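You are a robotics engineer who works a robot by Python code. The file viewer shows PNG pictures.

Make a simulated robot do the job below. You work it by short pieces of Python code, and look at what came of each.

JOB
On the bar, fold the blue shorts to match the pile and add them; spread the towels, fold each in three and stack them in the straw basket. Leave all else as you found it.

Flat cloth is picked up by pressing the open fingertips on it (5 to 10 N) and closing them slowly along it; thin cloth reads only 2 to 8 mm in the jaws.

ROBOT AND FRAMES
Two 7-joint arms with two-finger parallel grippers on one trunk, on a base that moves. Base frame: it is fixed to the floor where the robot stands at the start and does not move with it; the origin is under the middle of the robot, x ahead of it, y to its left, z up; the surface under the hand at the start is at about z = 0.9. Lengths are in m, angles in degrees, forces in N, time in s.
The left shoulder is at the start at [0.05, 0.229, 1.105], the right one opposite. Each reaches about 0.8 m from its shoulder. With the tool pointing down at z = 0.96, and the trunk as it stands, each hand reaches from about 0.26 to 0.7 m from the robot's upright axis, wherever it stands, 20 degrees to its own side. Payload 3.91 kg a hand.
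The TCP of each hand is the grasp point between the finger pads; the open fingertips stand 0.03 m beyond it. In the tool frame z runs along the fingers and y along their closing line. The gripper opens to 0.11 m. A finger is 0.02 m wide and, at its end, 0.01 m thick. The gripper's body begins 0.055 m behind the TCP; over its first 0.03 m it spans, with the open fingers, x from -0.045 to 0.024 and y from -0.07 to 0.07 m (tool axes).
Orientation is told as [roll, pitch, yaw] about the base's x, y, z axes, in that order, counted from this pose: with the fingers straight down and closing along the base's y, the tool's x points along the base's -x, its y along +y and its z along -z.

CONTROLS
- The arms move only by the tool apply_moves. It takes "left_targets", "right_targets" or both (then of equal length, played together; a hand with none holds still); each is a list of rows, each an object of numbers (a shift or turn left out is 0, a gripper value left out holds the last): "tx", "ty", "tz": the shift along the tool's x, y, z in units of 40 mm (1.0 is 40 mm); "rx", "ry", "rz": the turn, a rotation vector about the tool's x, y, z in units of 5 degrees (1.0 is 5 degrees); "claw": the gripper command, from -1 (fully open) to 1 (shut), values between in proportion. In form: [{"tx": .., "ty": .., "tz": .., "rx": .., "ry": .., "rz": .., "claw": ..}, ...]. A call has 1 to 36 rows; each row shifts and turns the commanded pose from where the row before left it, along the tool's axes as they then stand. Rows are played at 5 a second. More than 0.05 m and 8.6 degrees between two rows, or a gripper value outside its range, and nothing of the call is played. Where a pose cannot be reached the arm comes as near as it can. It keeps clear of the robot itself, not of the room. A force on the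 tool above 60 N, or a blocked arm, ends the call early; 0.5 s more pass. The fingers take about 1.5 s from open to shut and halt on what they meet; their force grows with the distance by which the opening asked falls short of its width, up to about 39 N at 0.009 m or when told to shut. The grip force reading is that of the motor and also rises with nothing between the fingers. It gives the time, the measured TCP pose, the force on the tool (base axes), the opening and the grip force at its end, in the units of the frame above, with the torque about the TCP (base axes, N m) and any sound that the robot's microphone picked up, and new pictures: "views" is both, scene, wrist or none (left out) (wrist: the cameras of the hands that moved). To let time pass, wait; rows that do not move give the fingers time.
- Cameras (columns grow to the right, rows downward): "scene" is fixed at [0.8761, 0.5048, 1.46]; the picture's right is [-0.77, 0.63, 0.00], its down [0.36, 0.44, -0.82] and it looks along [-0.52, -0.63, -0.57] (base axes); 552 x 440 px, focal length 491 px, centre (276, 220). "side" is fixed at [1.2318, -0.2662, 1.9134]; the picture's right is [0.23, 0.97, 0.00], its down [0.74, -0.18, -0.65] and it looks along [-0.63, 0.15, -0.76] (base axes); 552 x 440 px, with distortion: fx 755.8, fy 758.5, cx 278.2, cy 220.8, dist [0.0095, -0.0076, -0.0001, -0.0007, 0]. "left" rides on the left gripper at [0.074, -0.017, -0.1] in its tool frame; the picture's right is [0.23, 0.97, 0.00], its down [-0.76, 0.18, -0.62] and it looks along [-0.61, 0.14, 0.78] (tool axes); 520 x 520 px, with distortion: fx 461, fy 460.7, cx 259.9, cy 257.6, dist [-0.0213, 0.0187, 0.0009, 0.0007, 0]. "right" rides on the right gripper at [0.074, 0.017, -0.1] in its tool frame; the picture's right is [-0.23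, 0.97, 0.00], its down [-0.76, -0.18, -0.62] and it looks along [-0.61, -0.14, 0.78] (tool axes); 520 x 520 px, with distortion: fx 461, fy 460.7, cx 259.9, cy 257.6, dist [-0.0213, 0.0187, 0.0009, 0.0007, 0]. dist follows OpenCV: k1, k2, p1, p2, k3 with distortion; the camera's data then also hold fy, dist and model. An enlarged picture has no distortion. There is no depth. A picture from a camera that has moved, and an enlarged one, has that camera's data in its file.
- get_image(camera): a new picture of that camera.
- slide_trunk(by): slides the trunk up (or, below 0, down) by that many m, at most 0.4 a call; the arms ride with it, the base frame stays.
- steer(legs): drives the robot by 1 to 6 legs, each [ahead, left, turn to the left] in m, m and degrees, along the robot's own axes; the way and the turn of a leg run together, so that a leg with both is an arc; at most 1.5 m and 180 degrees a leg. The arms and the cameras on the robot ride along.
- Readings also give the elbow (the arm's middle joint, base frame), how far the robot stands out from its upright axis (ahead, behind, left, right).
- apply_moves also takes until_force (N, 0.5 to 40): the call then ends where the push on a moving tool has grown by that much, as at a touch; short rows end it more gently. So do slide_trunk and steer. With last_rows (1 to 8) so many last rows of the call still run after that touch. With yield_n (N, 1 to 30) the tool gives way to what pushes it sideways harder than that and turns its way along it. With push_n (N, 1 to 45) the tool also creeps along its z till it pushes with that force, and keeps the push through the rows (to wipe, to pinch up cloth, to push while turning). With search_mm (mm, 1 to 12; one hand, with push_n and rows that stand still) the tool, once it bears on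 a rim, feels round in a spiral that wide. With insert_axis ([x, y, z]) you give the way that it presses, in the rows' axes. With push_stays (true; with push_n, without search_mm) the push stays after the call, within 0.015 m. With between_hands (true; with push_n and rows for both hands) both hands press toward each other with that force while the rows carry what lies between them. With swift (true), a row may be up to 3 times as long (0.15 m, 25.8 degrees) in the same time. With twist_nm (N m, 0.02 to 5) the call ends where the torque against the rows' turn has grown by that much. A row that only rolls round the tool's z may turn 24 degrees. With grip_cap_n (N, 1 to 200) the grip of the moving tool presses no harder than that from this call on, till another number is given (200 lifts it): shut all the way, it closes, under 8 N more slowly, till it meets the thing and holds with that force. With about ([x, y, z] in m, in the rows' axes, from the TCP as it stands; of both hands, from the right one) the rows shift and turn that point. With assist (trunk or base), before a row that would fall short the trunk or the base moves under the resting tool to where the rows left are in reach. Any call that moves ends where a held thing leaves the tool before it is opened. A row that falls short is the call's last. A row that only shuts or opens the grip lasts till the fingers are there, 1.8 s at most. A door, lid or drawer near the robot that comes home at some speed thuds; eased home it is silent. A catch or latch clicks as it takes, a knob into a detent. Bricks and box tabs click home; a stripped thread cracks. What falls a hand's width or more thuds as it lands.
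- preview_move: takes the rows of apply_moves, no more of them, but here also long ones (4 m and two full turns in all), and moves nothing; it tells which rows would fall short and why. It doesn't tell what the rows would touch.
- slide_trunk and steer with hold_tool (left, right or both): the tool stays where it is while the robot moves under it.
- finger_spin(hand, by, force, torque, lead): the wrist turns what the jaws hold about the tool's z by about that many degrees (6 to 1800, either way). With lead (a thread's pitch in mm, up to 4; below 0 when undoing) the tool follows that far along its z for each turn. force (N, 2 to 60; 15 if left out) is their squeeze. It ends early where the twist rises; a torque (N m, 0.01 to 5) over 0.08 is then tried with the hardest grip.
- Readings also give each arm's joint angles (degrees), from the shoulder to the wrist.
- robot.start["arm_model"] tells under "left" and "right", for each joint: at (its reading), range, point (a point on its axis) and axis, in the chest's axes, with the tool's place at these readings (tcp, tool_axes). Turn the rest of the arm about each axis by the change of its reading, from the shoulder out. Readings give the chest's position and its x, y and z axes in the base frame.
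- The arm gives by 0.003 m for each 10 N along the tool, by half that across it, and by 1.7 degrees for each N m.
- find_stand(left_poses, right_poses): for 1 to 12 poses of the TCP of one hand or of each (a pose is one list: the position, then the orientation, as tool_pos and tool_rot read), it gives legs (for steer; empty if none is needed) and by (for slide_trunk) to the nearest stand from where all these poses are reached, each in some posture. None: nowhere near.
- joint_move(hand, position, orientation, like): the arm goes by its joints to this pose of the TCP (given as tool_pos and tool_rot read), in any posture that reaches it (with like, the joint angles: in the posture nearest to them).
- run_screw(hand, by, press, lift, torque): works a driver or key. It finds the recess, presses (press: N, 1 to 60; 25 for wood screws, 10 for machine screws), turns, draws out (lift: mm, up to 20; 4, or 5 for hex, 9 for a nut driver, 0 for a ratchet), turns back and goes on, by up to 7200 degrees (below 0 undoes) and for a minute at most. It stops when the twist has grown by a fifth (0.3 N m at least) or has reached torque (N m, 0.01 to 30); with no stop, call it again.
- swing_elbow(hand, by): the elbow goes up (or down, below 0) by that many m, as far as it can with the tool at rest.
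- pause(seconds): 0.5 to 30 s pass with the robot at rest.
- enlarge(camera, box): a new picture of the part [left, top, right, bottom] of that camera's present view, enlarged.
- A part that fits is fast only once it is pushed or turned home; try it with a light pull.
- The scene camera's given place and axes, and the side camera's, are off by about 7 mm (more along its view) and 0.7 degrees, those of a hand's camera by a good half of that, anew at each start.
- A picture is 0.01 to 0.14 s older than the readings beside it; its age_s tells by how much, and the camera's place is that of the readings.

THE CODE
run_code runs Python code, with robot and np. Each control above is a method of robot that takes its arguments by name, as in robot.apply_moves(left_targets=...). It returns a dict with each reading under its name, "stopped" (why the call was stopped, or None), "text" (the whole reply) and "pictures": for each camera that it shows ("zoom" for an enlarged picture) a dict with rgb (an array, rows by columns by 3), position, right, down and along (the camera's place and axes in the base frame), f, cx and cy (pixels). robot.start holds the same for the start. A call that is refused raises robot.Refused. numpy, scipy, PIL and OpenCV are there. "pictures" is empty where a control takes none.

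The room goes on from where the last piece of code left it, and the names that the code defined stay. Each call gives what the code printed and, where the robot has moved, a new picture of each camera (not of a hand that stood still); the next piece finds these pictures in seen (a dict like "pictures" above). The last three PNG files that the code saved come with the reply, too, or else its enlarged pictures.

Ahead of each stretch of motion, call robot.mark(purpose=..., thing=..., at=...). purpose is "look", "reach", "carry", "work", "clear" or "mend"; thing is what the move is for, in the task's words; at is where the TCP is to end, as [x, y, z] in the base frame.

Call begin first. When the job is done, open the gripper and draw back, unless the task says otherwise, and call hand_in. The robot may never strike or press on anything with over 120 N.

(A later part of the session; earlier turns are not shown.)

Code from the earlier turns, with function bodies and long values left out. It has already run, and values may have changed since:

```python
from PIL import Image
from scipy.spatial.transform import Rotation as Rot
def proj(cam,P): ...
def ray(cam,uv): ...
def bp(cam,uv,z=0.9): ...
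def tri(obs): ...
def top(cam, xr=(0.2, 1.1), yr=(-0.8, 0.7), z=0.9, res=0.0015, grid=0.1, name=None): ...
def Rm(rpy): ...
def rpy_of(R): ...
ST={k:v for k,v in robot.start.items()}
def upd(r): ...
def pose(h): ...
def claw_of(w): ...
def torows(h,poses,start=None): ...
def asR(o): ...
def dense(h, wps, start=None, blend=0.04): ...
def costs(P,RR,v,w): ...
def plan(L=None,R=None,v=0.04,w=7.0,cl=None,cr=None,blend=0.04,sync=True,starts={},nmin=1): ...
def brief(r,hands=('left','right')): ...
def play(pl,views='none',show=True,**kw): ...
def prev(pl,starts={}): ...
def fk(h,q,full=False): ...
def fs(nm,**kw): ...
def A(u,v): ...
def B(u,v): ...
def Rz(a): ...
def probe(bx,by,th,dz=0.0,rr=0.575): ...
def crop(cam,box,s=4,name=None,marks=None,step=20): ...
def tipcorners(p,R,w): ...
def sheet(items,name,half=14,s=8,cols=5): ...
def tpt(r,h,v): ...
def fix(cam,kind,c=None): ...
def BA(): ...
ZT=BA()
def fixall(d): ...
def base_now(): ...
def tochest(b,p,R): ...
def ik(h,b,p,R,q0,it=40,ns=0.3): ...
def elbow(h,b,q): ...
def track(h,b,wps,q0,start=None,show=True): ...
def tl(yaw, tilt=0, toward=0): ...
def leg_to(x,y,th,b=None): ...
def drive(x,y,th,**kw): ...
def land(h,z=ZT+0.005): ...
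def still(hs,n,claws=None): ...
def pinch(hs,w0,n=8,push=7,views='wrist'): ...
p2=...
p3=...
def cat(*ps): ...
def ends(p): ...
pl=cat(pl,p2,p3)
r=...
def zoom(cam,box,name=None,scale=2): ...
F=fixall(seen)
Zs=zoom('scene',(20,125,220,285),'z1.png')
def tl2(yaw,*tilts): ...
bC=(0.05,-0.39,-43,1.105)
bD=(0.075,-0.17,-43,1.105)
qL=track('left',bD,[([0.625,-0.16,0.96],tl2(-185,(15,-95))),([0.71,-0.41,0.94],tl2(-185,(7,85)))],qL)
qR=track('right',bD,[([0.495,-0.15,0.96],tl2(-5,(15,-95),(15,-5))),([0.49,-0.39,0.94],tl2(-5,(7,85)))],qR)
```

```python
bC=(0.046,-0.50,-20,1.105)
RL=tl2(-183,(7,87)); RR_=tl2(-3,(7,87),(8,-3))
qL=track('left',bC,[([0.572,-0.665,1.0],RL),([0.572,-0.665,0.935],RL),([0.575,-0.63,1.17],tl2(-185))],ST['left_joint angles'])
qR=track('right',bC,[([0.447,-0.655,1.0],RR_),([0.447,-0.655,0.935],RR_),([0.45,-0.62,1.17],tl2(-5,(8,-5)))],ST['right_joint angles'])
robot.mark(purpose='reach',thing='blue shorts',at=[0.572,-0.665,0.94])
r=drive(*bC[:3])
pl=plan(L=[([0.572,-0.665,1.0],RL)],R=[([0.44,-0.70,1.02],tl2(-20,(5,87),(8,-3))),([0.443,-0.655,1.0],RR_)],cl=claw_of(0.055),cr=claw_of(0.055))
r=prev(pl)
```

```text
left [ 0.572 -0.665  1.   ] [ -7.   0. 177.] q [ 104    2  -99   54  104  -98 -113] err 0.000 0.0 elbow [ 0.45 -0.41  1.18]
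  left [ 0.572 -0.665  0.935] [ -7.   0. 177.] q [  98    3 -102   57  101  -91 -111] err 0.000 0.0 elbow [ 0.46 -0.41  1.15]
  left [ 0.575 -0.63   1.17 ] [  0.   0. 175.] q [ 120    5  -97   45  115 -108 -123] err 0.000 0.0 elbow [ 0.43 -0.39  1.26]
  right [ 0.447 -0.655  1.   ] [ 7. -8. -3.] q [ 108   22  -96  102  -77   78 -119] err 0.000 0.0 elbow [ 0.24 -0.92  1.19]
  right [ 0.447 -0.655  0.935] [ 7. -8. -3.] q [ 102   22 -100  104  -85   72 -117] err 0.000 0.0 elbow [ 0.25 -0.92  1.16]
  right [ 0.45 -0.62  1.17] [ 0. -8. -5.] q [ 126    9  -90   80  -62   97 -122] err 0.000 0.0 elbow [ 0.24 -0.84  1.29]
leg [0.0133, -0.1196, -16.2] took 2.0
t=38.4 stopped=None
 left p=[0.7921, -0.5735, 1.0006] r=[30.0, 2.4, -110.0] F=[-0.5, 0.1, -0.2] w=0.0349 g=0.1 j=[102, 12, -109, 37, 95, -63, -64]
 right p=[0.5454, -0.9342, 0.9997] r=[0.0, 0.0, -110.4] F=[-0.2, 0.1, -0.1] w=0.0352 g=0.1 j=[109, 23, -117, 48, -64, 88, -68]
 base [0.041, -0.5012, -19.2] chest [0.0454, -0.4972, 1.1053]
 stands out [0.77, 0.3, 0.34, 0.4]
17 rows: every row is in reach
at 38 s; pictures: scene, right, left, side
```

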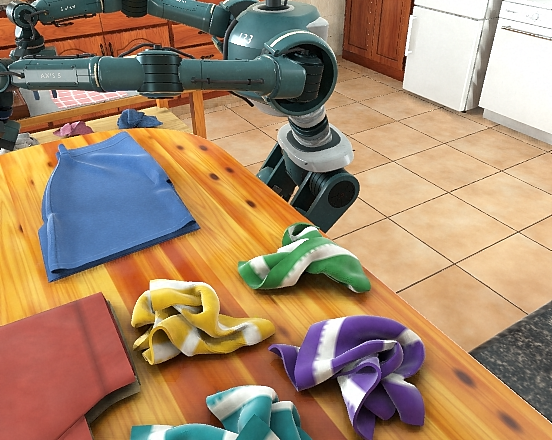

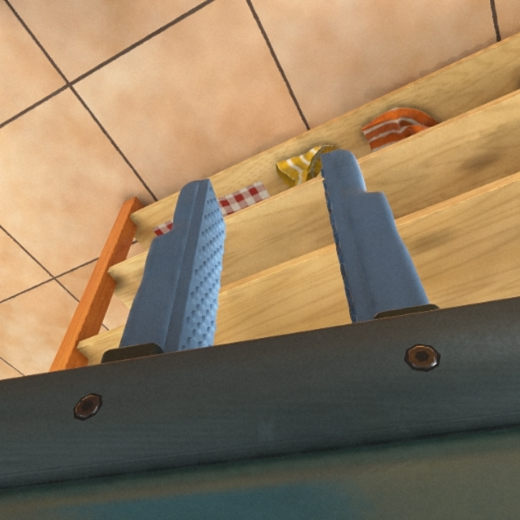

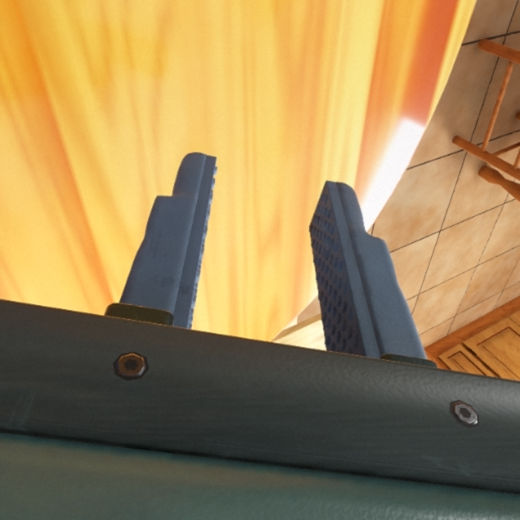

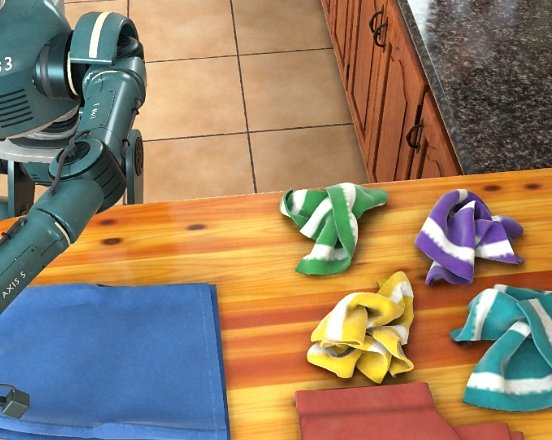

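```python
Zs=zoom('scene',(35,115,175,215),'z1.png')
r=play(pl,views='wrist')
F=fixall(r['pictures'])
def land(h,z=ZT+0.005):
    p,R=pose(h); c=tipcorners(p,R,ST[h+'_grip_width']); c[:,2]-=c[:,2].mean()-z; return c
crop(F['left'],(0,0,520,400),s=2,marks=proj(F['left'],land('left'))[0],name='z2.png',step=50)
crop(F['right'],(0,0,520,400),s=2,marks=proj(F['right'],land('right'))[0],name='z3.png',step=50)
```

```text
t=42.2 stopped=None
 left p=[0.5717, -0.6652, 1.0] r=[-7.0, -0.1, 177.0] F=[0.2, -0.1, -0.1] w=0.0547 g=0.0 j=[105, 0, -103, 52, 107, -96, -114]
 right p=[0.4424, -0.655, 0.9997] r=[7.0, -8.4, -3.0] F=[0.0, -0.1, -0.3] w=0.0550 g=0.1 j=[113, 23, -102, 104, -74, 73, -119]
 base [0.041, -0.5015, -19.3] chest [0.0456, -0.4974, 1.1059]
  > left joints allow a turn about the tool's z of: [50.0, -300.0]
  > right joints allow a turn about the tool's z of: [330.0, -50.0]
at 42 s; pictures: scene, right, left, side, z1.png, z2.png, z3.png
```

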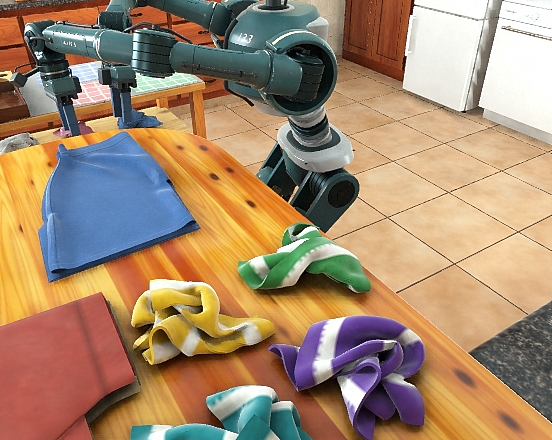

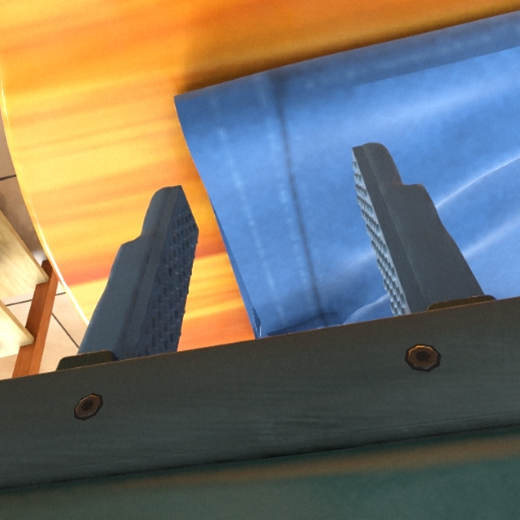

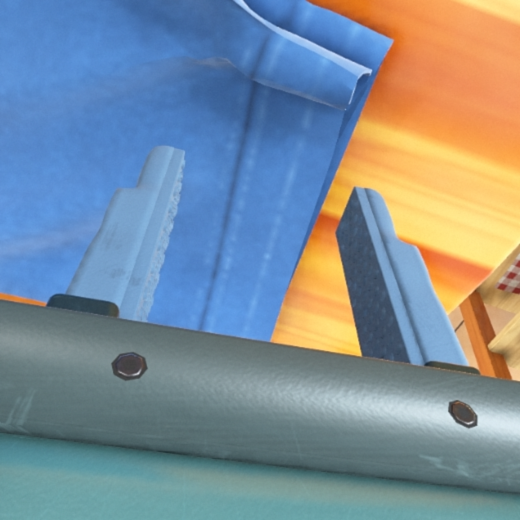

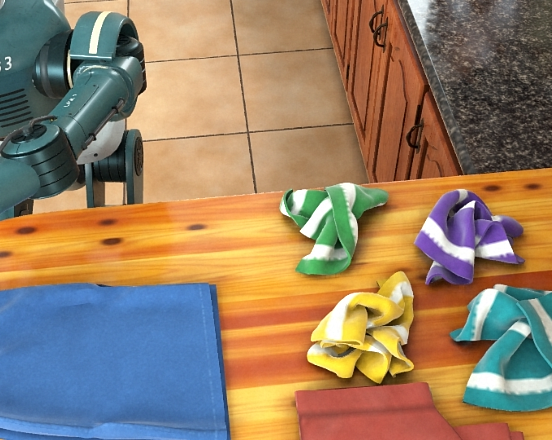

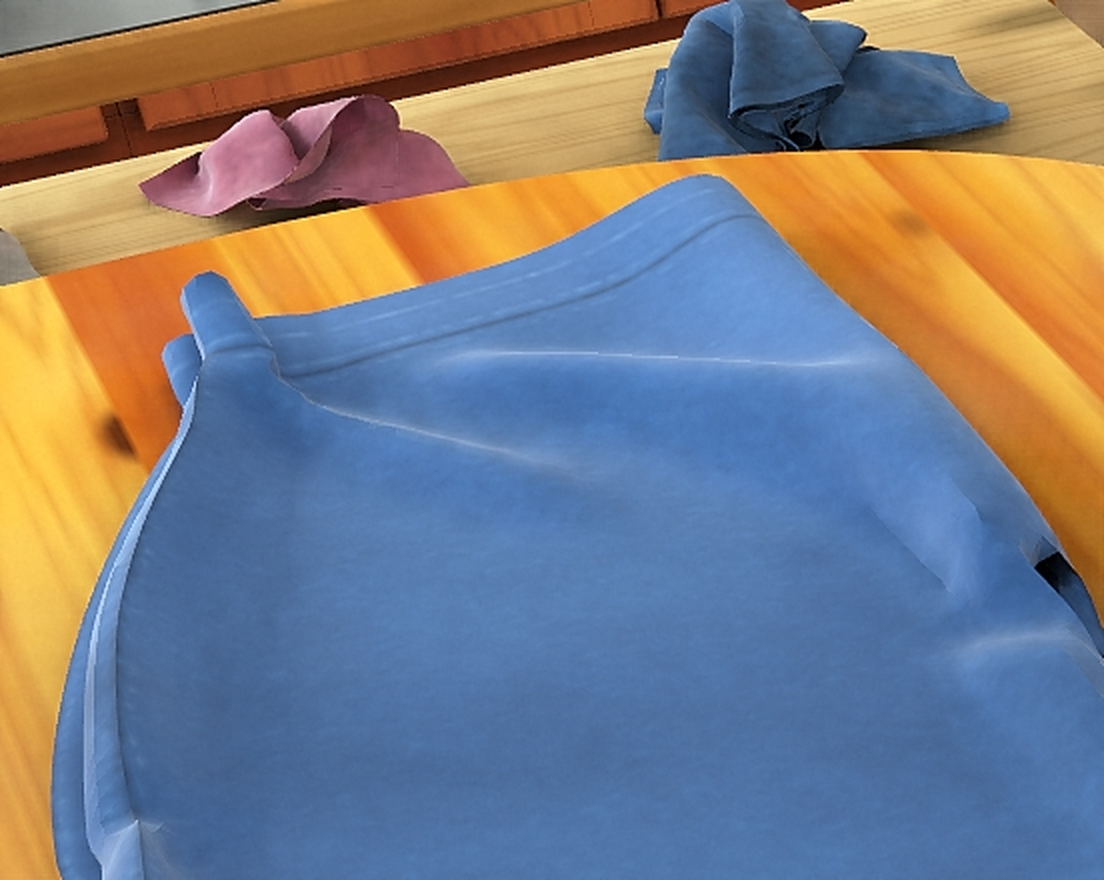

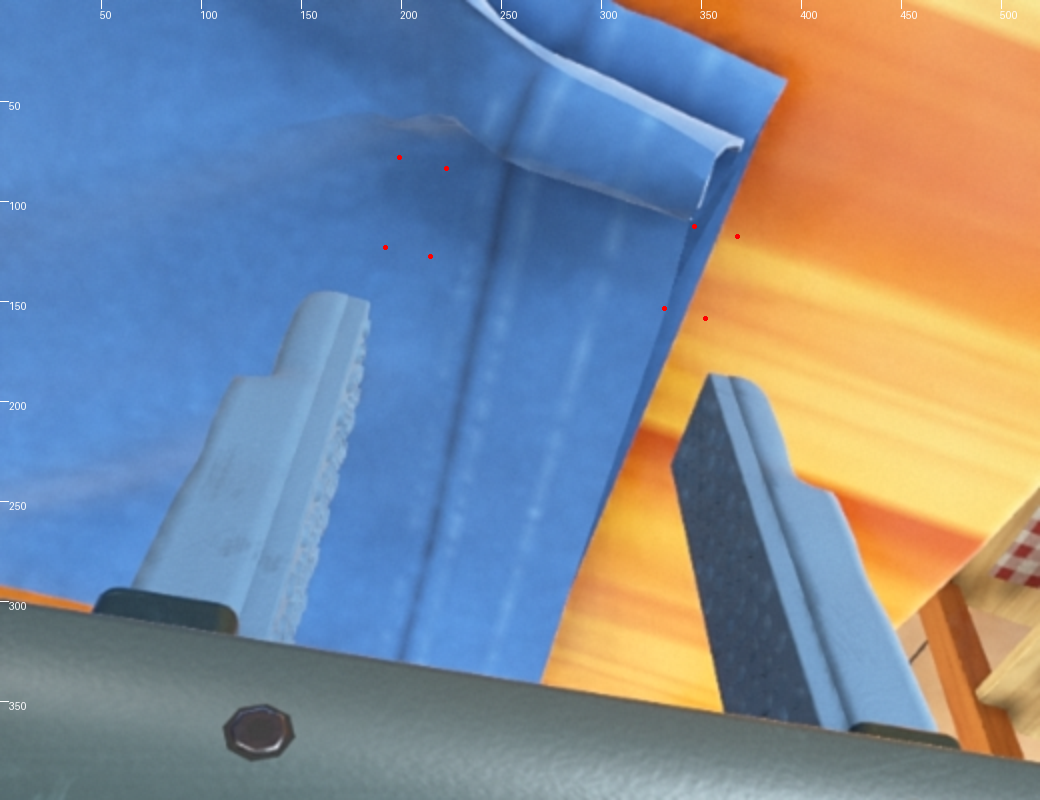

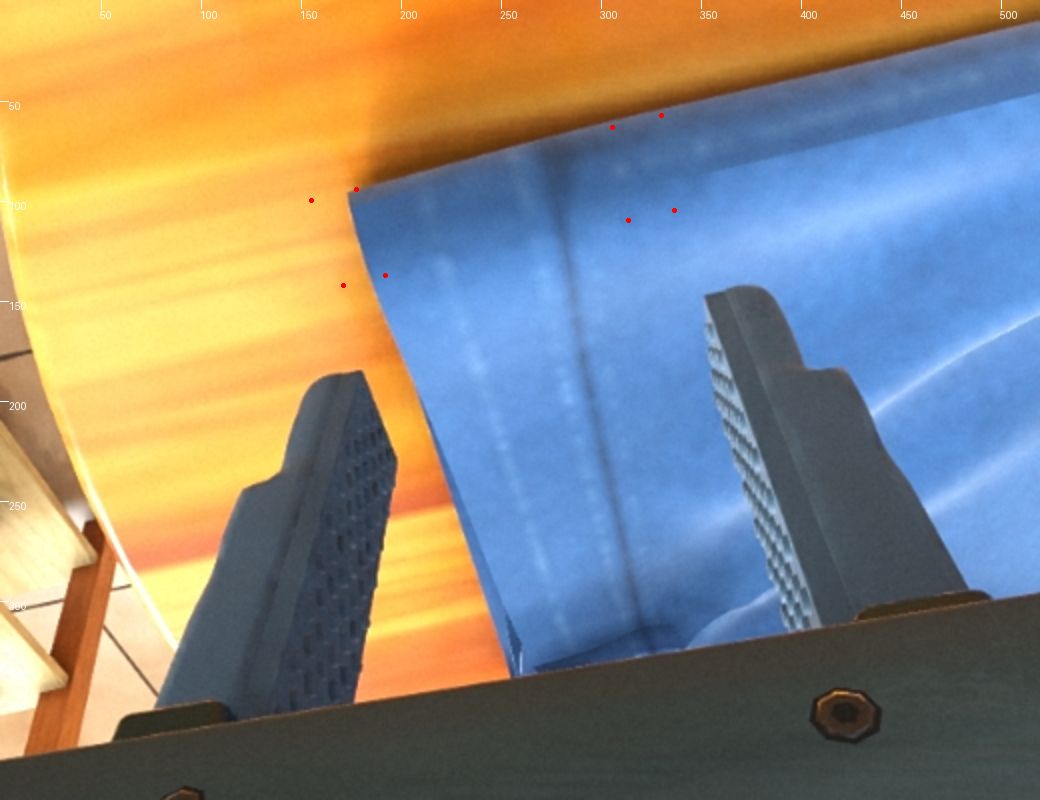

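```python
print('L edge',[np.round(bp(F['left'],p,0.905),4) for p in[(393,40),(360,110),(335,175),(300,262)]])
print('R edge',[np.round(bp(F['right'],p,z),4) for p,z in[((174,96),0.92),((190,150),0.915),((212,205),0.908)]])
print('R corner',tri([(F['right'],(174,96)),(Zs,(725/2,180/2))]))
print('L top corner',tri([(F['left'],(370,70)),(Zs,(200/2,272/2))]))
for h in('left','right'): print(np.round(land(h),4))
```

```text
L edge [array([ 0.6127, -0.6981,  0.905 ]), array([ 0.5834, -0.6942,  0.905 ]), array([ 0.5513, -0.6923,  0.905 ]), array([ 0.497 , -0.6883,  0.905 ])]
R edge [array([ 0.4283, -0.677 ,  0.92  ]), array([ 0.4555, -0.6808,  0.915 ]), array([ 0.4929, -0.6834,  0.908 ])]
R corner (array([ 0.43000755, -0.67781393,  0.91850932]), [0.0010785054094643997, 0.0010785054094646018])
L top corner (array([ 0.60243345, -0.68829231,  0.933644  ]), [0.0041597342449264515, 0.004159734244926748])
[[ 0.5633 -0.6339  0.9099]
 [ 0.5638 -0.624   0.9111]
 [ 0.5833 -0.635   0.9098]
 [ 0.5838 -0.625   0.9111]
 [ 0.5604 -0.6881  0.9032]
 [ 0.5599 -0.698   0.902 ]
 [ 0.5804 -0.6892  0.9032]
 [ 0.5799 -0.6991  0.902 ]]
[[ 0.4559 -0.6794  0.9047]
 [ 0.4555 -0.6893  0.9035]
 [ 0.4361 -0.6783  0.9018]
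 [ 0.4358 -0.6883  0.9006]
 [ 0.4578 -0.6248  0.9113]
 [ 0.4581 -0.6149  0.9125]
 [ 0.438  -0.6238  0.9084]
 [ 0.4383 -0.6139  0.9096]]
at 42 s; pictures: none, as the robot has not moved
```

```python
RL=tl2(-184,(8.5,86)); RR_=tl2(-6,(8.5,84),(6,-6))
pl=plan(L=[([0.566,-0.6745,0.947],RL)],R=[([0.4485,-0.6635,0.948],RR_)],v=0.02)
r=prev(pl)
if 'short' not in r['text']:
    r=play(pl,show=False)
    r=upd(robot.apply_moves(**still(('left','right'),6),push_n=8,views='wrist')); brief(r); print(r['left_moment'],r['right_moment'])
    for h in('left','right'):
        p,R=pose(h); print(np.round(tipcorners(p,R,ST[h+'_grip_width'])[:,2],4))
```

```text
4 rows: every row is in reach
t=44.9 stopped=None
 left p=[0.5664, -0.6733, 0.94] r=[-8.0, 0.3, 176.1] F=[-1.0, 1.1, 8.9] w=0.0544 g=0.0 j=[100, -1, -106, 52, 105, -91, -113]
 right p=[0.45, -0.6621, 0.939] r=[8.2, -5.9, -6.0] F=[0.5, -0.5, 7.9] w=0.0554 g=0.4 j=[107, 23, -107, 102, -77, 67, -118]
 base [0.041, -0.5015, -19.3] chest [0.0442, -0.4969, 1.1048]
  > left joints allow a turn about the tool's z of: [60.0, -290.0]
  > right joints allow a turn about the tool's z of: [320.0, -50.0]
[-0.2, 0.07, -0.02] [-0.18, 0.04, -0.04]
[0.914  0.9154 0.9141 0.9155 0.9065 0.9051 0.9066 0.9052]
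[0.9066 0.9051 0.9045 0.9031 0.9144 0.9158 0.9124 0.9138]
at 45 s; pictures: scene, right, left, side
```

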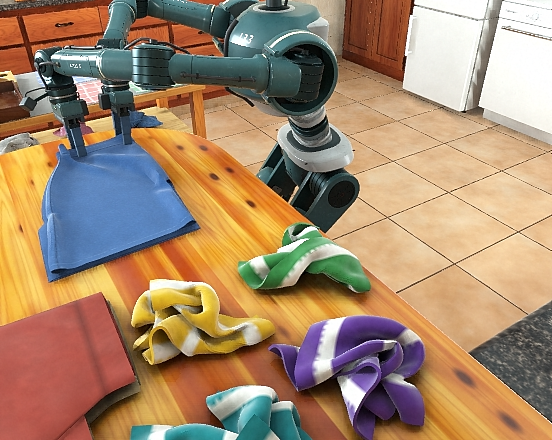

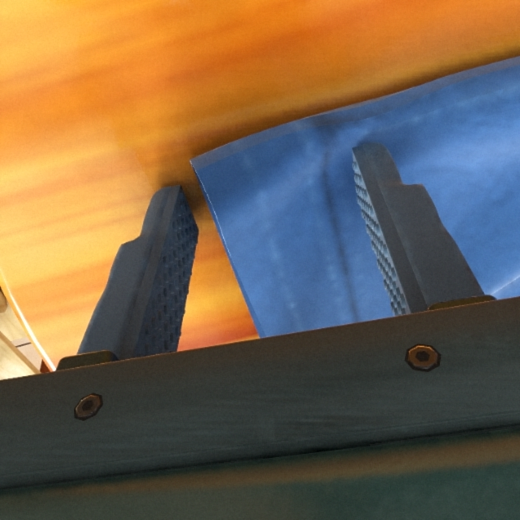

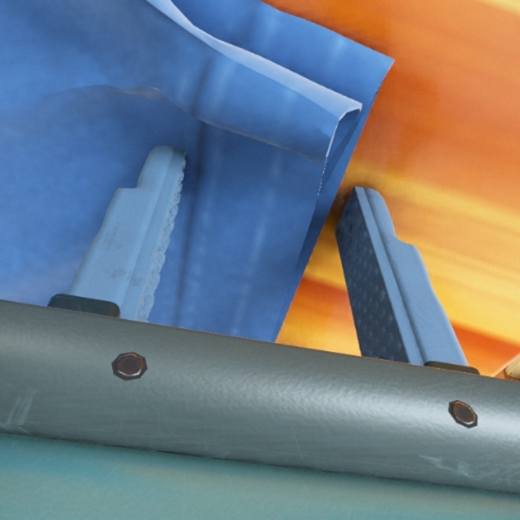

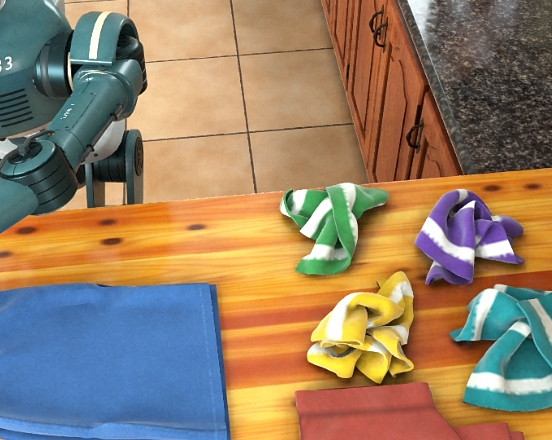

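```python
def rot_about(h,pt_tool,axis,ang,n=1,start=None,claw=None):
    p,R=start or pose(h); Q=p+R@np.array(pt_tool); out=[]
    for i in range(1,n+1):
        R2=Rot.from_rotvec(np.array(axis,float)*np.radians(ang*i/n)).as_matrix()@R; out.append((Q-R2@np.array(pt_tool),R2,claw))
    return out
def cop(r,h):
    p,R=pose(h); Fv=R.T@np.array(r[h+'_ft_force']); M=R.T@np.array(r[h+'_moment'])
    return (M[0]+0.03*Fv[1])/Fv[2], Fv
ax=Rz(85)@np.array([0,-1.,0])
pl={'left':rot_about('left',[0,0.033,0.03],ax,-3.5,2),'right':rot_about('right',[0,-0.033,0.03],ax,-3.5,2)}
for h in pl: pl[h]+= [pl[h][-1]]*2
r=play(pl,push_n=8)
for h in('left','right'):
    p,R=pose(h); print(cop(r,h),np.round(tipcorners(p,R,ST[h+'_grip_width'])[:,2],4))
```

```text
t=45.9 stopped=None
 left p=[0.5667, -0.6712, 0.9381] r=[-4.8, 0.1, 176.1] F=[-0.1, 0.2, 5.6] w=0.0544 g=0.0 j=[100, 2, -105, 56, 105, -88, -112]
 right p=[0.4503, -0.6597, 0.9371] r=[5.2, -6.0, -6.1] F=[-0.3, -0.8, 8.6] w=0.0554 g=0.9 j=[108, 21, -108, 101, -78, 69, -116]
 base [0.041, -0.5015, -19.3] chest [0.0445, -0.4971, 1.1045]
  > left joints allow a turn about the tool's z of: [60.0, -290.0]
  > right joints allow a turn about the tool's z of: [310.0, -50.0]
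(np.float64(0.0038001314817690582), array([-0.10359747, -0.66067114, -5.56442101])) [0.9105 0.9113 0.9105 0.9113 0.9059 0.9051 0.9059 0.9051]
(np.float64(-0.009333774313506106), array([-0.68682308, -0.04675356, -8.61487598])) [0.9059 0.905  0.9038 0.9029 0.9109 0.9118 0.9088 0.9097]
at 46 s; pictures: scene, right, left, side
```

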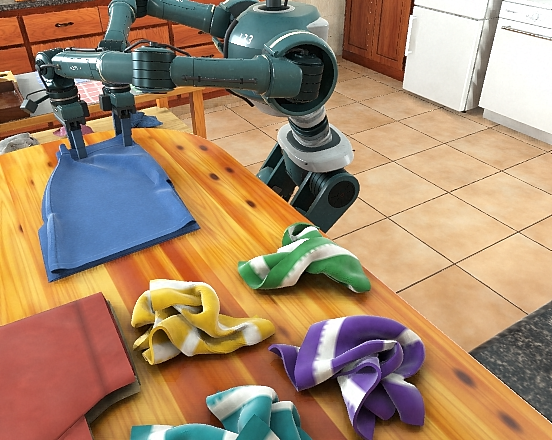

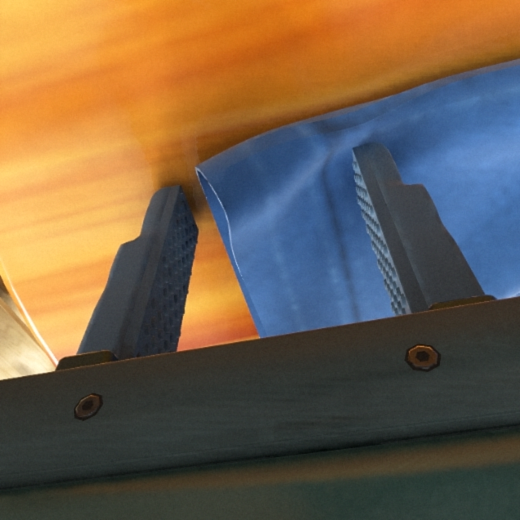

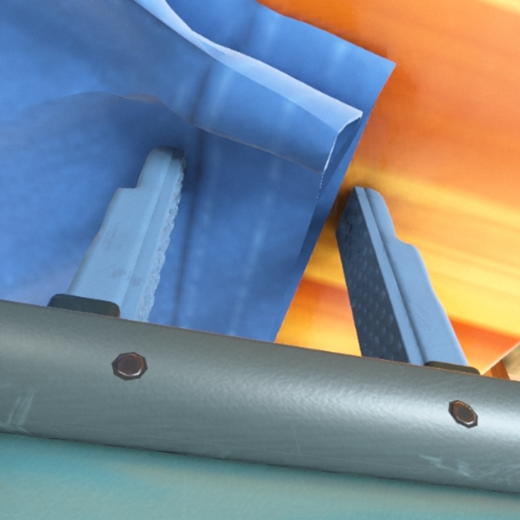

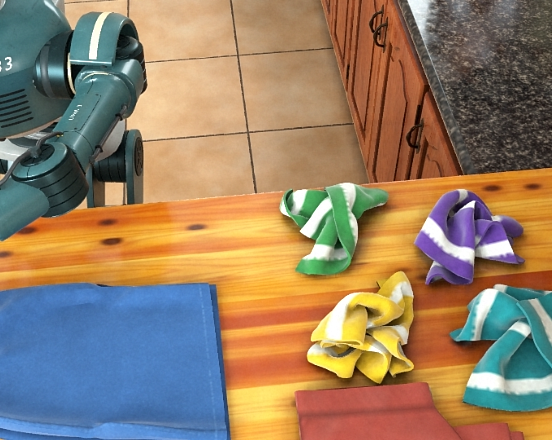

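```python
def gather_plan(h,sin_,w0,dh,wend=0.012,step=0.005,hold=3,frac=1.0,thmax=14):
    # sin_: sign of tool y of the inner (cloth) finger. inner fingertip stays, outer slides dh lower
    p,R=pose(h); Q=p+R@np.array([0,sin_*w0/2,0.03]); th0=np.arcsin(dh/(w0+0.01)); out=[]
    din=R@np.array([0,sin_,0.]); din[2]=0; din/=np.linalg.norm(din); axis=np.cross(din,[0,0,1.])
    n=int(round((w0-wend)/step))
    for w in np.linspace(w0,wend,n+1)[1:]:
        th=min(np.arcsin(dh/(w+0.01)),np.radians(thmax)); R2=Rot.from_rotvec(axis*(th-th0)).as_matrix()@R
        out.append((Q-din*(1-frac)*(w0-w)/2-R2@np.array([0,sin_*w/2,0.03]),R2,claw_of(w)))
    out+=[(out[-1][0],out[-1][1],1.0)]*hold
    return out
pl={'left':gather_plan('left',-1,0.0544,0.0054),'right':gather_plan('right',1,0.0554,0.0054)}
n=min(len(v) for v in pl.values()); pl={h:v[-n:] for h,v in pl.items()}
print([np.round(rpy_of(pl[h][-1][1]),1) for h in pl],[np.round(pl[h][-1][0],4) for h in pl])
r=play(pl,push_n=8,views='wrist')
```

```text
[array([-1.400e+01,  1.000e-01,  1.761e+02]), array([14.5, -5.8, -7.1])] [array([ 0.5678, -0.6547,  0.9381]), array([ 0.4519, -0.6428,  0.9373])]
t=48.7 stopped=None
 left p=[0.5659, -0.655, 0.9403] r=[-14.3, -0.1, 176.0] F=[-3.1, -0.7, 8.9] w=0.0106 g=34.6 j=[100, -2, -107, 52, 104, -96, -114]
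 right p=[0.453, -0.6431, 0.9384] r=[14.6, -6.0, -6.7] F=[2.6, -0.2, 8.2] w=0.0102 g=37.9 j=[105, 24, -104, 102, -77, 64, -118]
 base [0.041, -0.5015, -19.3] chest [0.0443, -0.4971, 1.1046]
  > left joints allow a turn about the tool's z of: [60.0, -290.0]
  > right joints allow a turn about the tool's z of: [320.0, -50.0]
at 49 s; pictures: scene, right, left, side
```

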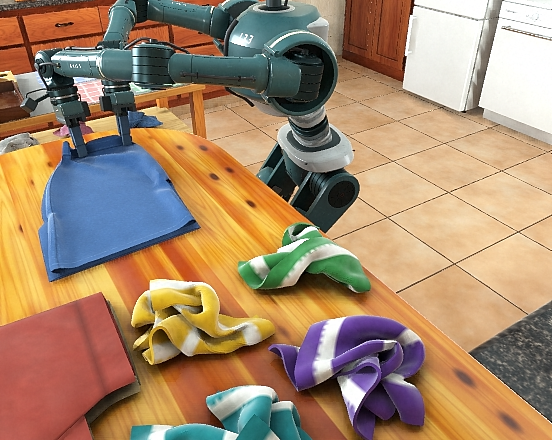

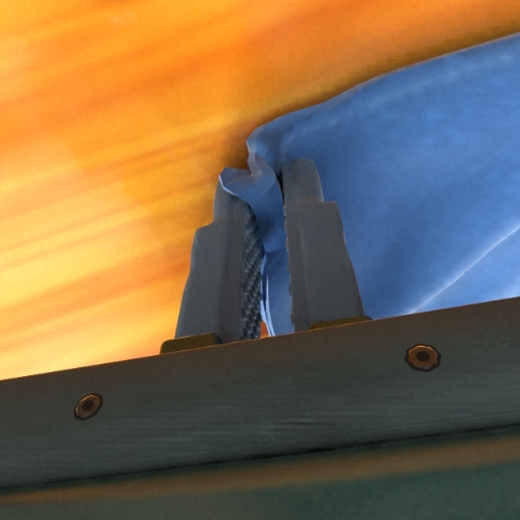

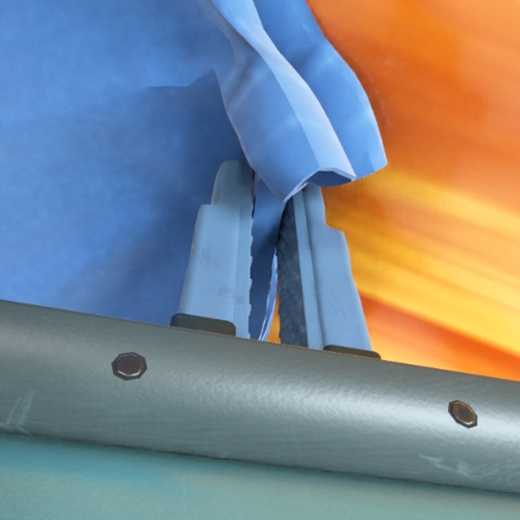

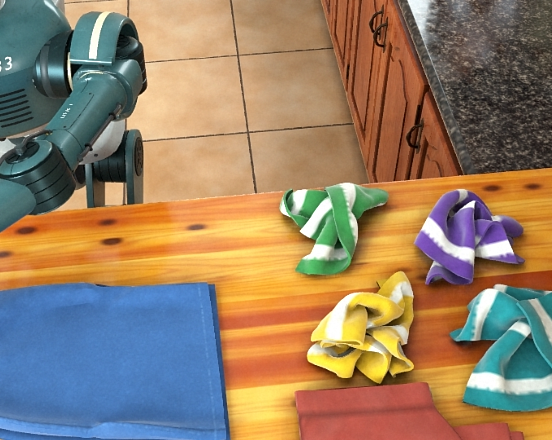

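```python
O=np.array([0.43,-0.678,0]); aS=np.array([0.097,0.995,0]); lS=np.array([0.995,-0.097,0])
def SP(s,l,h,R):  # fingertip centre at (s,l), h above told table -> TCP
    return O+s*aS+l*lS+[0,0,0.905+h]-R@np.array([0,0,0.03])
def RLf(t): return tl2(-184,(t,84.5))
def RRf(t): return tl2(-6.5,(t,84.5),(6,-5.5))
def WP(s,h,t): return (SP(s,0.133,h,RLf(t)),RLf(t)),(SP(s,0.0215,h,RRf(t)),RRf(t))
up=[WP(0.047,0.04,14),WP(0.075,0.11,12),WP(0.125,0.17,5)]
b0=base_now(); qL=track('left',b0,[w[0] for w in up],ST['left_joint angles']); qR=track('right',b0,[w[1] for w in up],ST['right_joint angles'])
b1=(b0[0]+0.31*aS[0],b0[1]+0.31*aS[1],b0[2],b0[3])
dn=[WP(0.485,0.11,-10),WP(0.512,0.03,-15),WP(0.57,0.03,-5)]
qL=track('left',b1,[w[0] for w in dn],qL); qR=track('right',b1,[w[1] for w in dn],qR)
robot.mark(purpose='work',thing='blue shorts',at=[0.612,-0.178,0.96])
pl=plan(L=[w[0] for w in up],R=[w[1] for w in up],v=0.025,cl=1,cr=1)
r=prev(pl)
if 'short' not in r['text']: r=play(pl,views='both')
```

```text
left [ 0.566 -0.651  0.974] [-14.   0. 176.] q [ 104    0 -106   53  105  -98 -114] err 0.000 0.0 elbow [ 0.44 -0.42  1.17]
  left [ 0.569 -0.622  1.044] [-12.   0. 176.] q [ 111    6 -104   58  109 -102 -115] err 0.000 0.0 elbow [ 0.44 -0.39  1.21]
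  left [ 0.574 -0.569  1.105] [ -5.   0. 176.] q [ 118   17 -102   66  114 -102 -117] err 0.000 0.0 elbow [ 0.44 -0.32  1.24]
  right [ 0.452 -0.64   0.974] [14. -6. -6.] q [ 107   22 -101  100  -74   68 -118] err 0.000 0.0 elbow [ 0.25 -0.92  1.19]
  right [ 0.455 -0.611  1.044] [12. -6. -6.] q [ 113   16  -95   94  -68   77 -117] err 0.000 0.0 elbow [ 0.25 -0.89  1.22]
  right [ 0.46  -0.558  1.105] [ 5. -6. -7.] q [ 120    3  -93   80  -63   87 -115] err 0.000 0.0 elbow [ 0.27 -0.82  1.26]
  left [ 0.61  -0.203  1.045] [ 10.  -0. 176.] q [ 112   38 -100   86  112  -87 -117] err 0.000 0.0 elbow [0.48 0.1  1.2 ]
  left [ 0.613 -0.174  0.964] [ 15.  -0. 176.] q [ 103   48 -100   94  106  -76 -120] err 0.000 0.0 elbow [0.47 0.14 1.15]
  left [ 0.618 -0.121  0.965] [  5.  -0. 176.] q [ 105   51 -101   95  102  -85 -122] err 0.000 0.0 elbow [0.46 0.15 1.15]
  right [ 0.496 -0.192  1.044] [-10.  -6.  -6.] q [ 120  -16 -100   68  -66   92 -112] err 0.000 0.0 elbow [ 0.32 -0.41  1.25]
  right [ 0.499 -0.163  0.964] [-15.  -6.  -6.] q [ 103  -21  -96   66  -85   97 -105] err 0.013 2.2 elbow [ 0.35 -0.39  1.16]
  right [ 0.504 -0.11   0.965] [-5. -6. -7.] q [ 101  -21  -93   65  -85   89 -102] err 0.028 5.3 elbow [ 0.35 -0.39  1.16]
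9 rows: every row is in reach
t=51.1 stopped=None
 left p=[0.5759, -0.5687, 1.1008] r=[-5.0, 0.1, 176.0] F=[-1.0, 0.1, -0.9] w=0.0102 g=32.5 j=[116, 18, -99, 67, 111, -104, -116]
 right p=[0.4609, -0.557, 1.0999] r=[4.8, -5.5, -6.3] F=[1.0, -0.1, -0.8] w=0.0096 g=36.8 j=[121, 3, -94, 81, -62, 86, -116]
 base [0.041, -0.5015, -19.3] chest [0.0455, -0.4972, 1.1047]
  > left joints allow a turn about the tool's z of: [60.0, -300.0]
  > right joints allow a turn about the tool's z of: [270.0, -60.0]
at 51 s; pictures: scene, right, left, side
```

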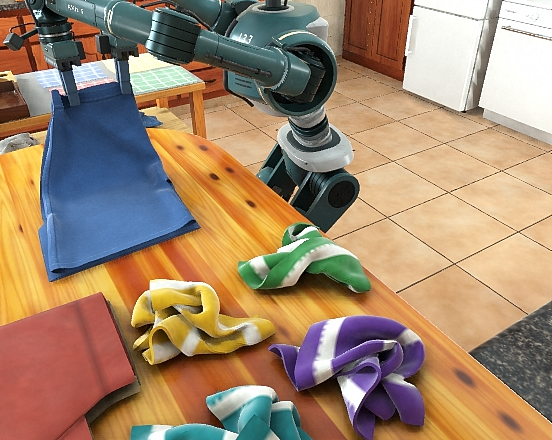

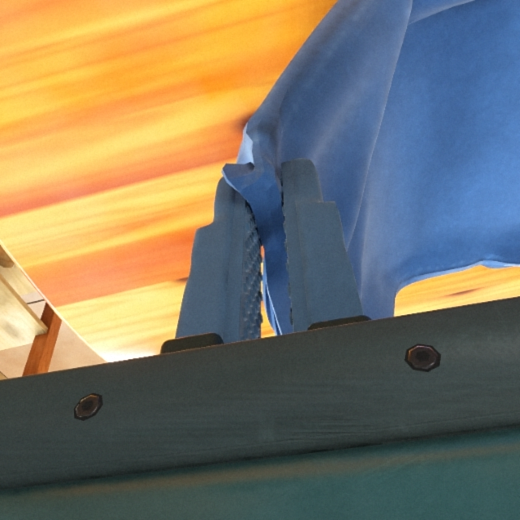

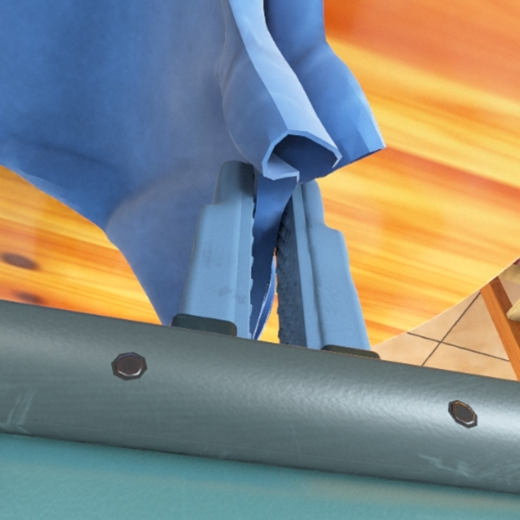

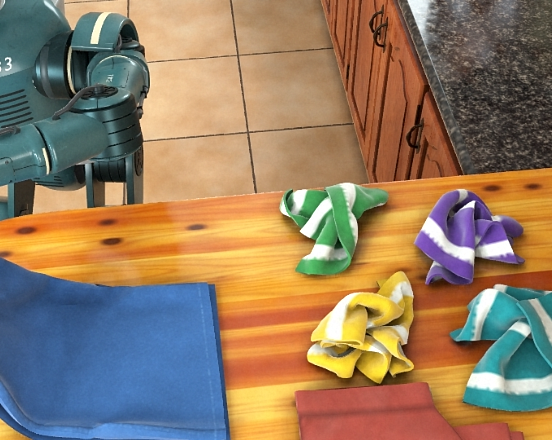

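```python
b0=base_now()
r=drive(b0[0]+0.325*aS[0],b0[1]+0.325*aS[1],b0[2])
dn=[WP(0.487,0.11,-5),WP(0.510,0.035,-10)]
pl=plan(L=[w[0] for w in dn],R=[w[1] for w in dn],v=0.022,cl=1,cr=1)
r=prev(pl)
if 'short' not in r['text']: r=play(pl,views='both')
```

```text
leg [-0.0771, 0.3156, 0.0] took 3.2
t=54.3 stopped=None
 left p=[0.6089, -0.2545, 1.1005] r=[-5.0, 0.1, 175.4] F=[-0.8, -0.3, -0.8] w=0.0102 g=32.5 j=[116, 18, -99, 67, 111, -104, -116]
 right p=[0.4937, -0.2416, 1.0991] r=[4.7, -5.5, -6.9] F=[1.3, 0.0, -0.8] w=0.0096 g=35.8 j=[121, 3, -94, 81, -62, 86, -116]
 base [0.0832, -0.174, -19.9] chest [0.0793, -0.1775, 1.1046]
 stands out [0.62, 0.3, 0.37, 0.3]
8 rows: every row is in reach
t=56.5 stopped=None
 left p=[0.6117, -0.1789, 0.9694] r=[9.8, -0.2, 176.0] F=[0.2, 0.1, -0.1] w=0.0102 g=33.4 j=[104, 43, -100, 94, 104, -80, -115]
 right p=[0.4982, -0.1684, 0.9696] r=[-9.5, -6.2, -6.5] F=[0.1, 0.3, -0.1] w=0.0096 g=35.8 j=[114, -18, -105, 72, -70, 84, -107]
 base [0.0832, -0.1744, -19.9] chest [0.0789, -0.1785, 1.1045]
  > left joints allow a turn about the tool's z of: [50.0, -300.0]
  > right joints allow a turn about the tool's z of: [100.0, -60.0]
at 57 s; pictures: scene, right, left, side
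```

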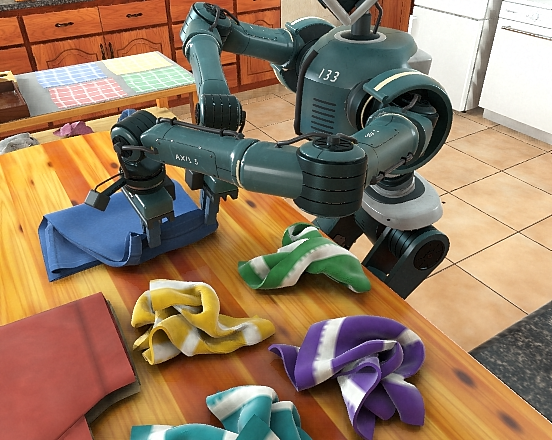

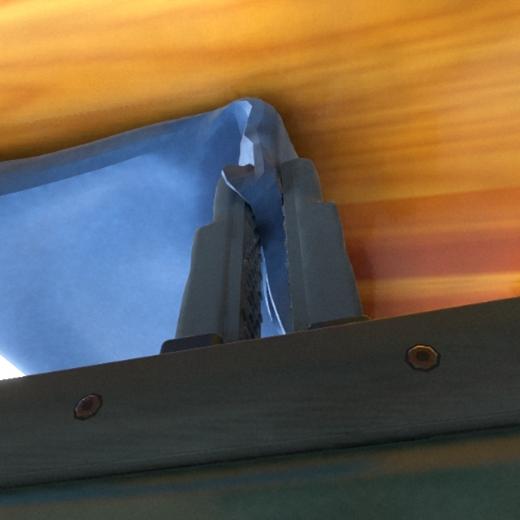

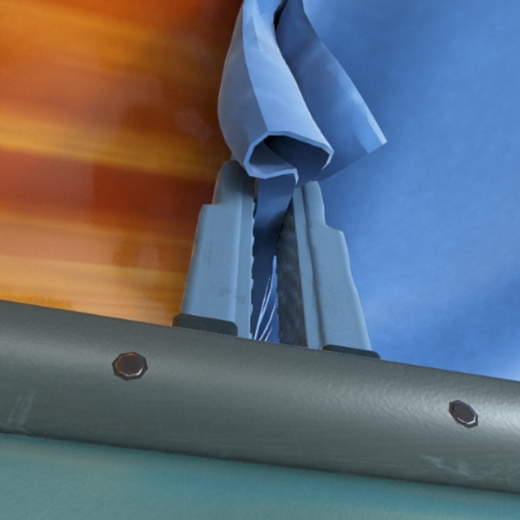

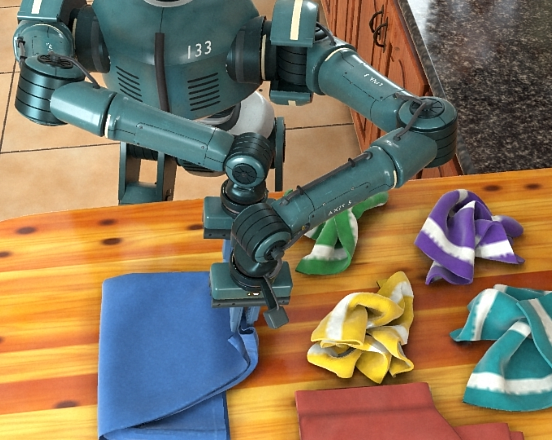

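```python
Zd=zoom('side',(80,250,320,440),'z1.png'); Zs=zoom('scene',(20,150,240,300),'z2.png')
top(Zd,xr=(0.4,0.82),yr=(-0.47,-0.05),res=0.0005,name='t_side.png',z=ZT+0.012,grid=0.05)
F=fixall(seen)
def sl(p): d=np.array(p)-O; return np.round([d@aS,d@lS,p[2]],3)
print([sl(bp(F['side'],p,0.915)) for p in[(103,281),(99,350),(97,430)]],'hem',sl(bp(F['side'],(228,425),0.906)))
```

```text
[array([0.299, 0.001, 0.915]), array([0.295, 0.13 , 0.915]), array([0.294, 0.26 , 0.915])] hem [0.477 0.274 0.906]
at 57 s; pictures: z1.png, z2.png, t_side.png
```

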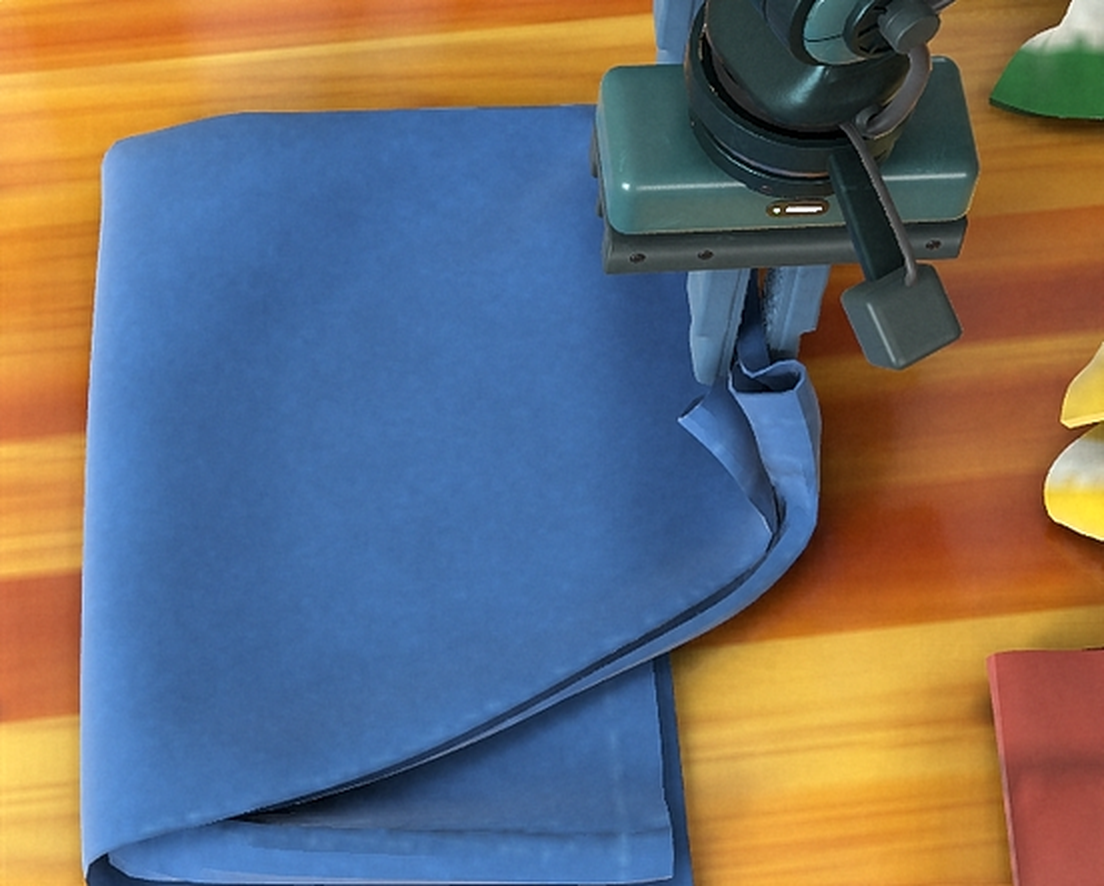

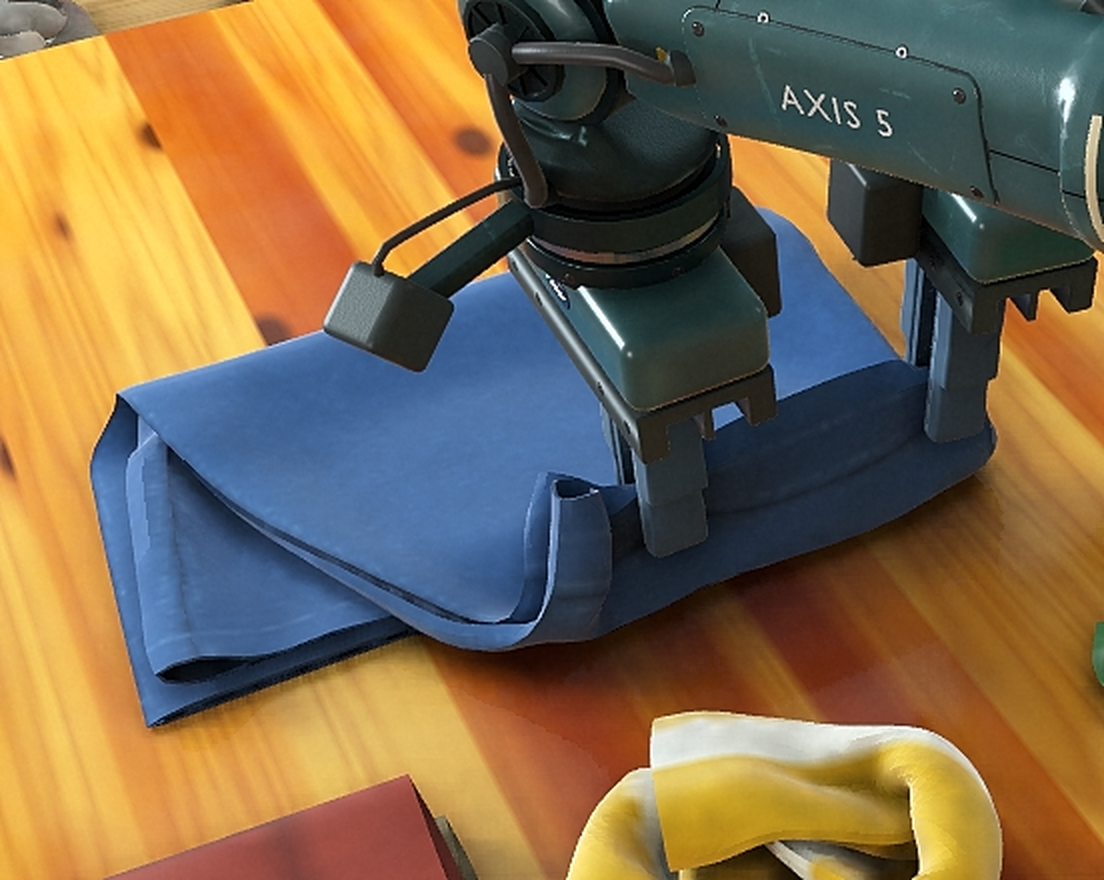

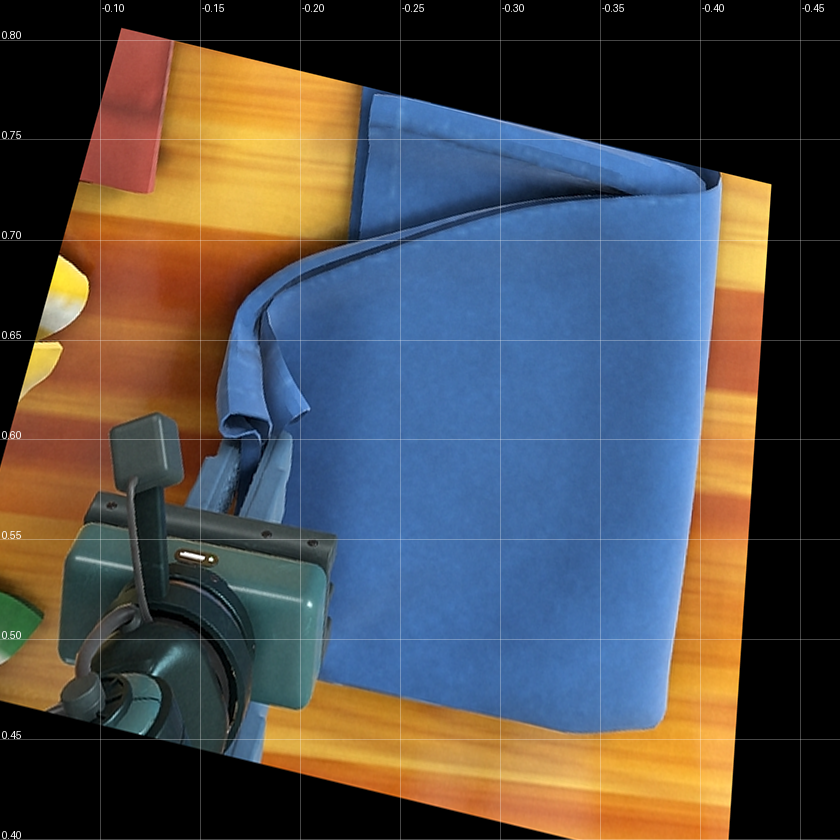

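```python
def seq(tilt1,s1,s2):
    a=[WP(s1,0.016,tilt1)]
    p1=plan(L=[w[0] for w in a],R=[w[1] for w in a],v=0.012,cl=1,cr=1)
    a=[WP(s1+0.01,0.016,tilt1)]
    p2=plan(L=[w[0] for w in a],R=[w[1] for w in a],cl=claw_of(0.028),cr=claw_of(0.028),nmin=3,starts=ends(p1))
    a=[WP(s2,0.018,0),WP(s2+0.004,0.075,3)]
    p3=plan(L=[w[0] for w in a],R=[w[1] for w in a],v=0.016,blend=0.012,starts=ends(p2))
    return cat(p1,p2,p3)
for c in[(-15,0.538,0.595),(-8,0.535,0.59),(-8,0.535,0.575)]:
    print(c); prev(seq(*c))
```

```text
(-15, 0.538, 0.595)
15 rows: right hand would fall short: row 4, 5, 6, 7, 8 (row 4: joint 2 at its end (1 is at the shoulder); short by 0.007 m and 1.0 degrees; no clear posture reaches the last pose from here; it does with the base 0.071 m ahead and 0.071 to the left; it does with the tool turned by [12.0, 9.0, 2.0] degrees about the base axes; with assist the robot looks for a place from which the rows are in reach)
(-8, 0.535, 0.59)
14 rows: right hand would fall short: row 9, 10, 11 (row 9: joint 2 at its end (1 is at the shoulder); short by 0.011 m and 2.0 degrees; no clear posture reaches the last pose from here; it does with the base 0.071 m ahead and 0.071 to the left; it does with the tool turned by [12.0, 9.0, 2.0] degrees about the base axes; with assist the robot looks for a place from which the rows are in reach)
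(-8, 0.535, 0.575)
13 rows: every row is in reach
at 57 s; pictures: scene, side
```

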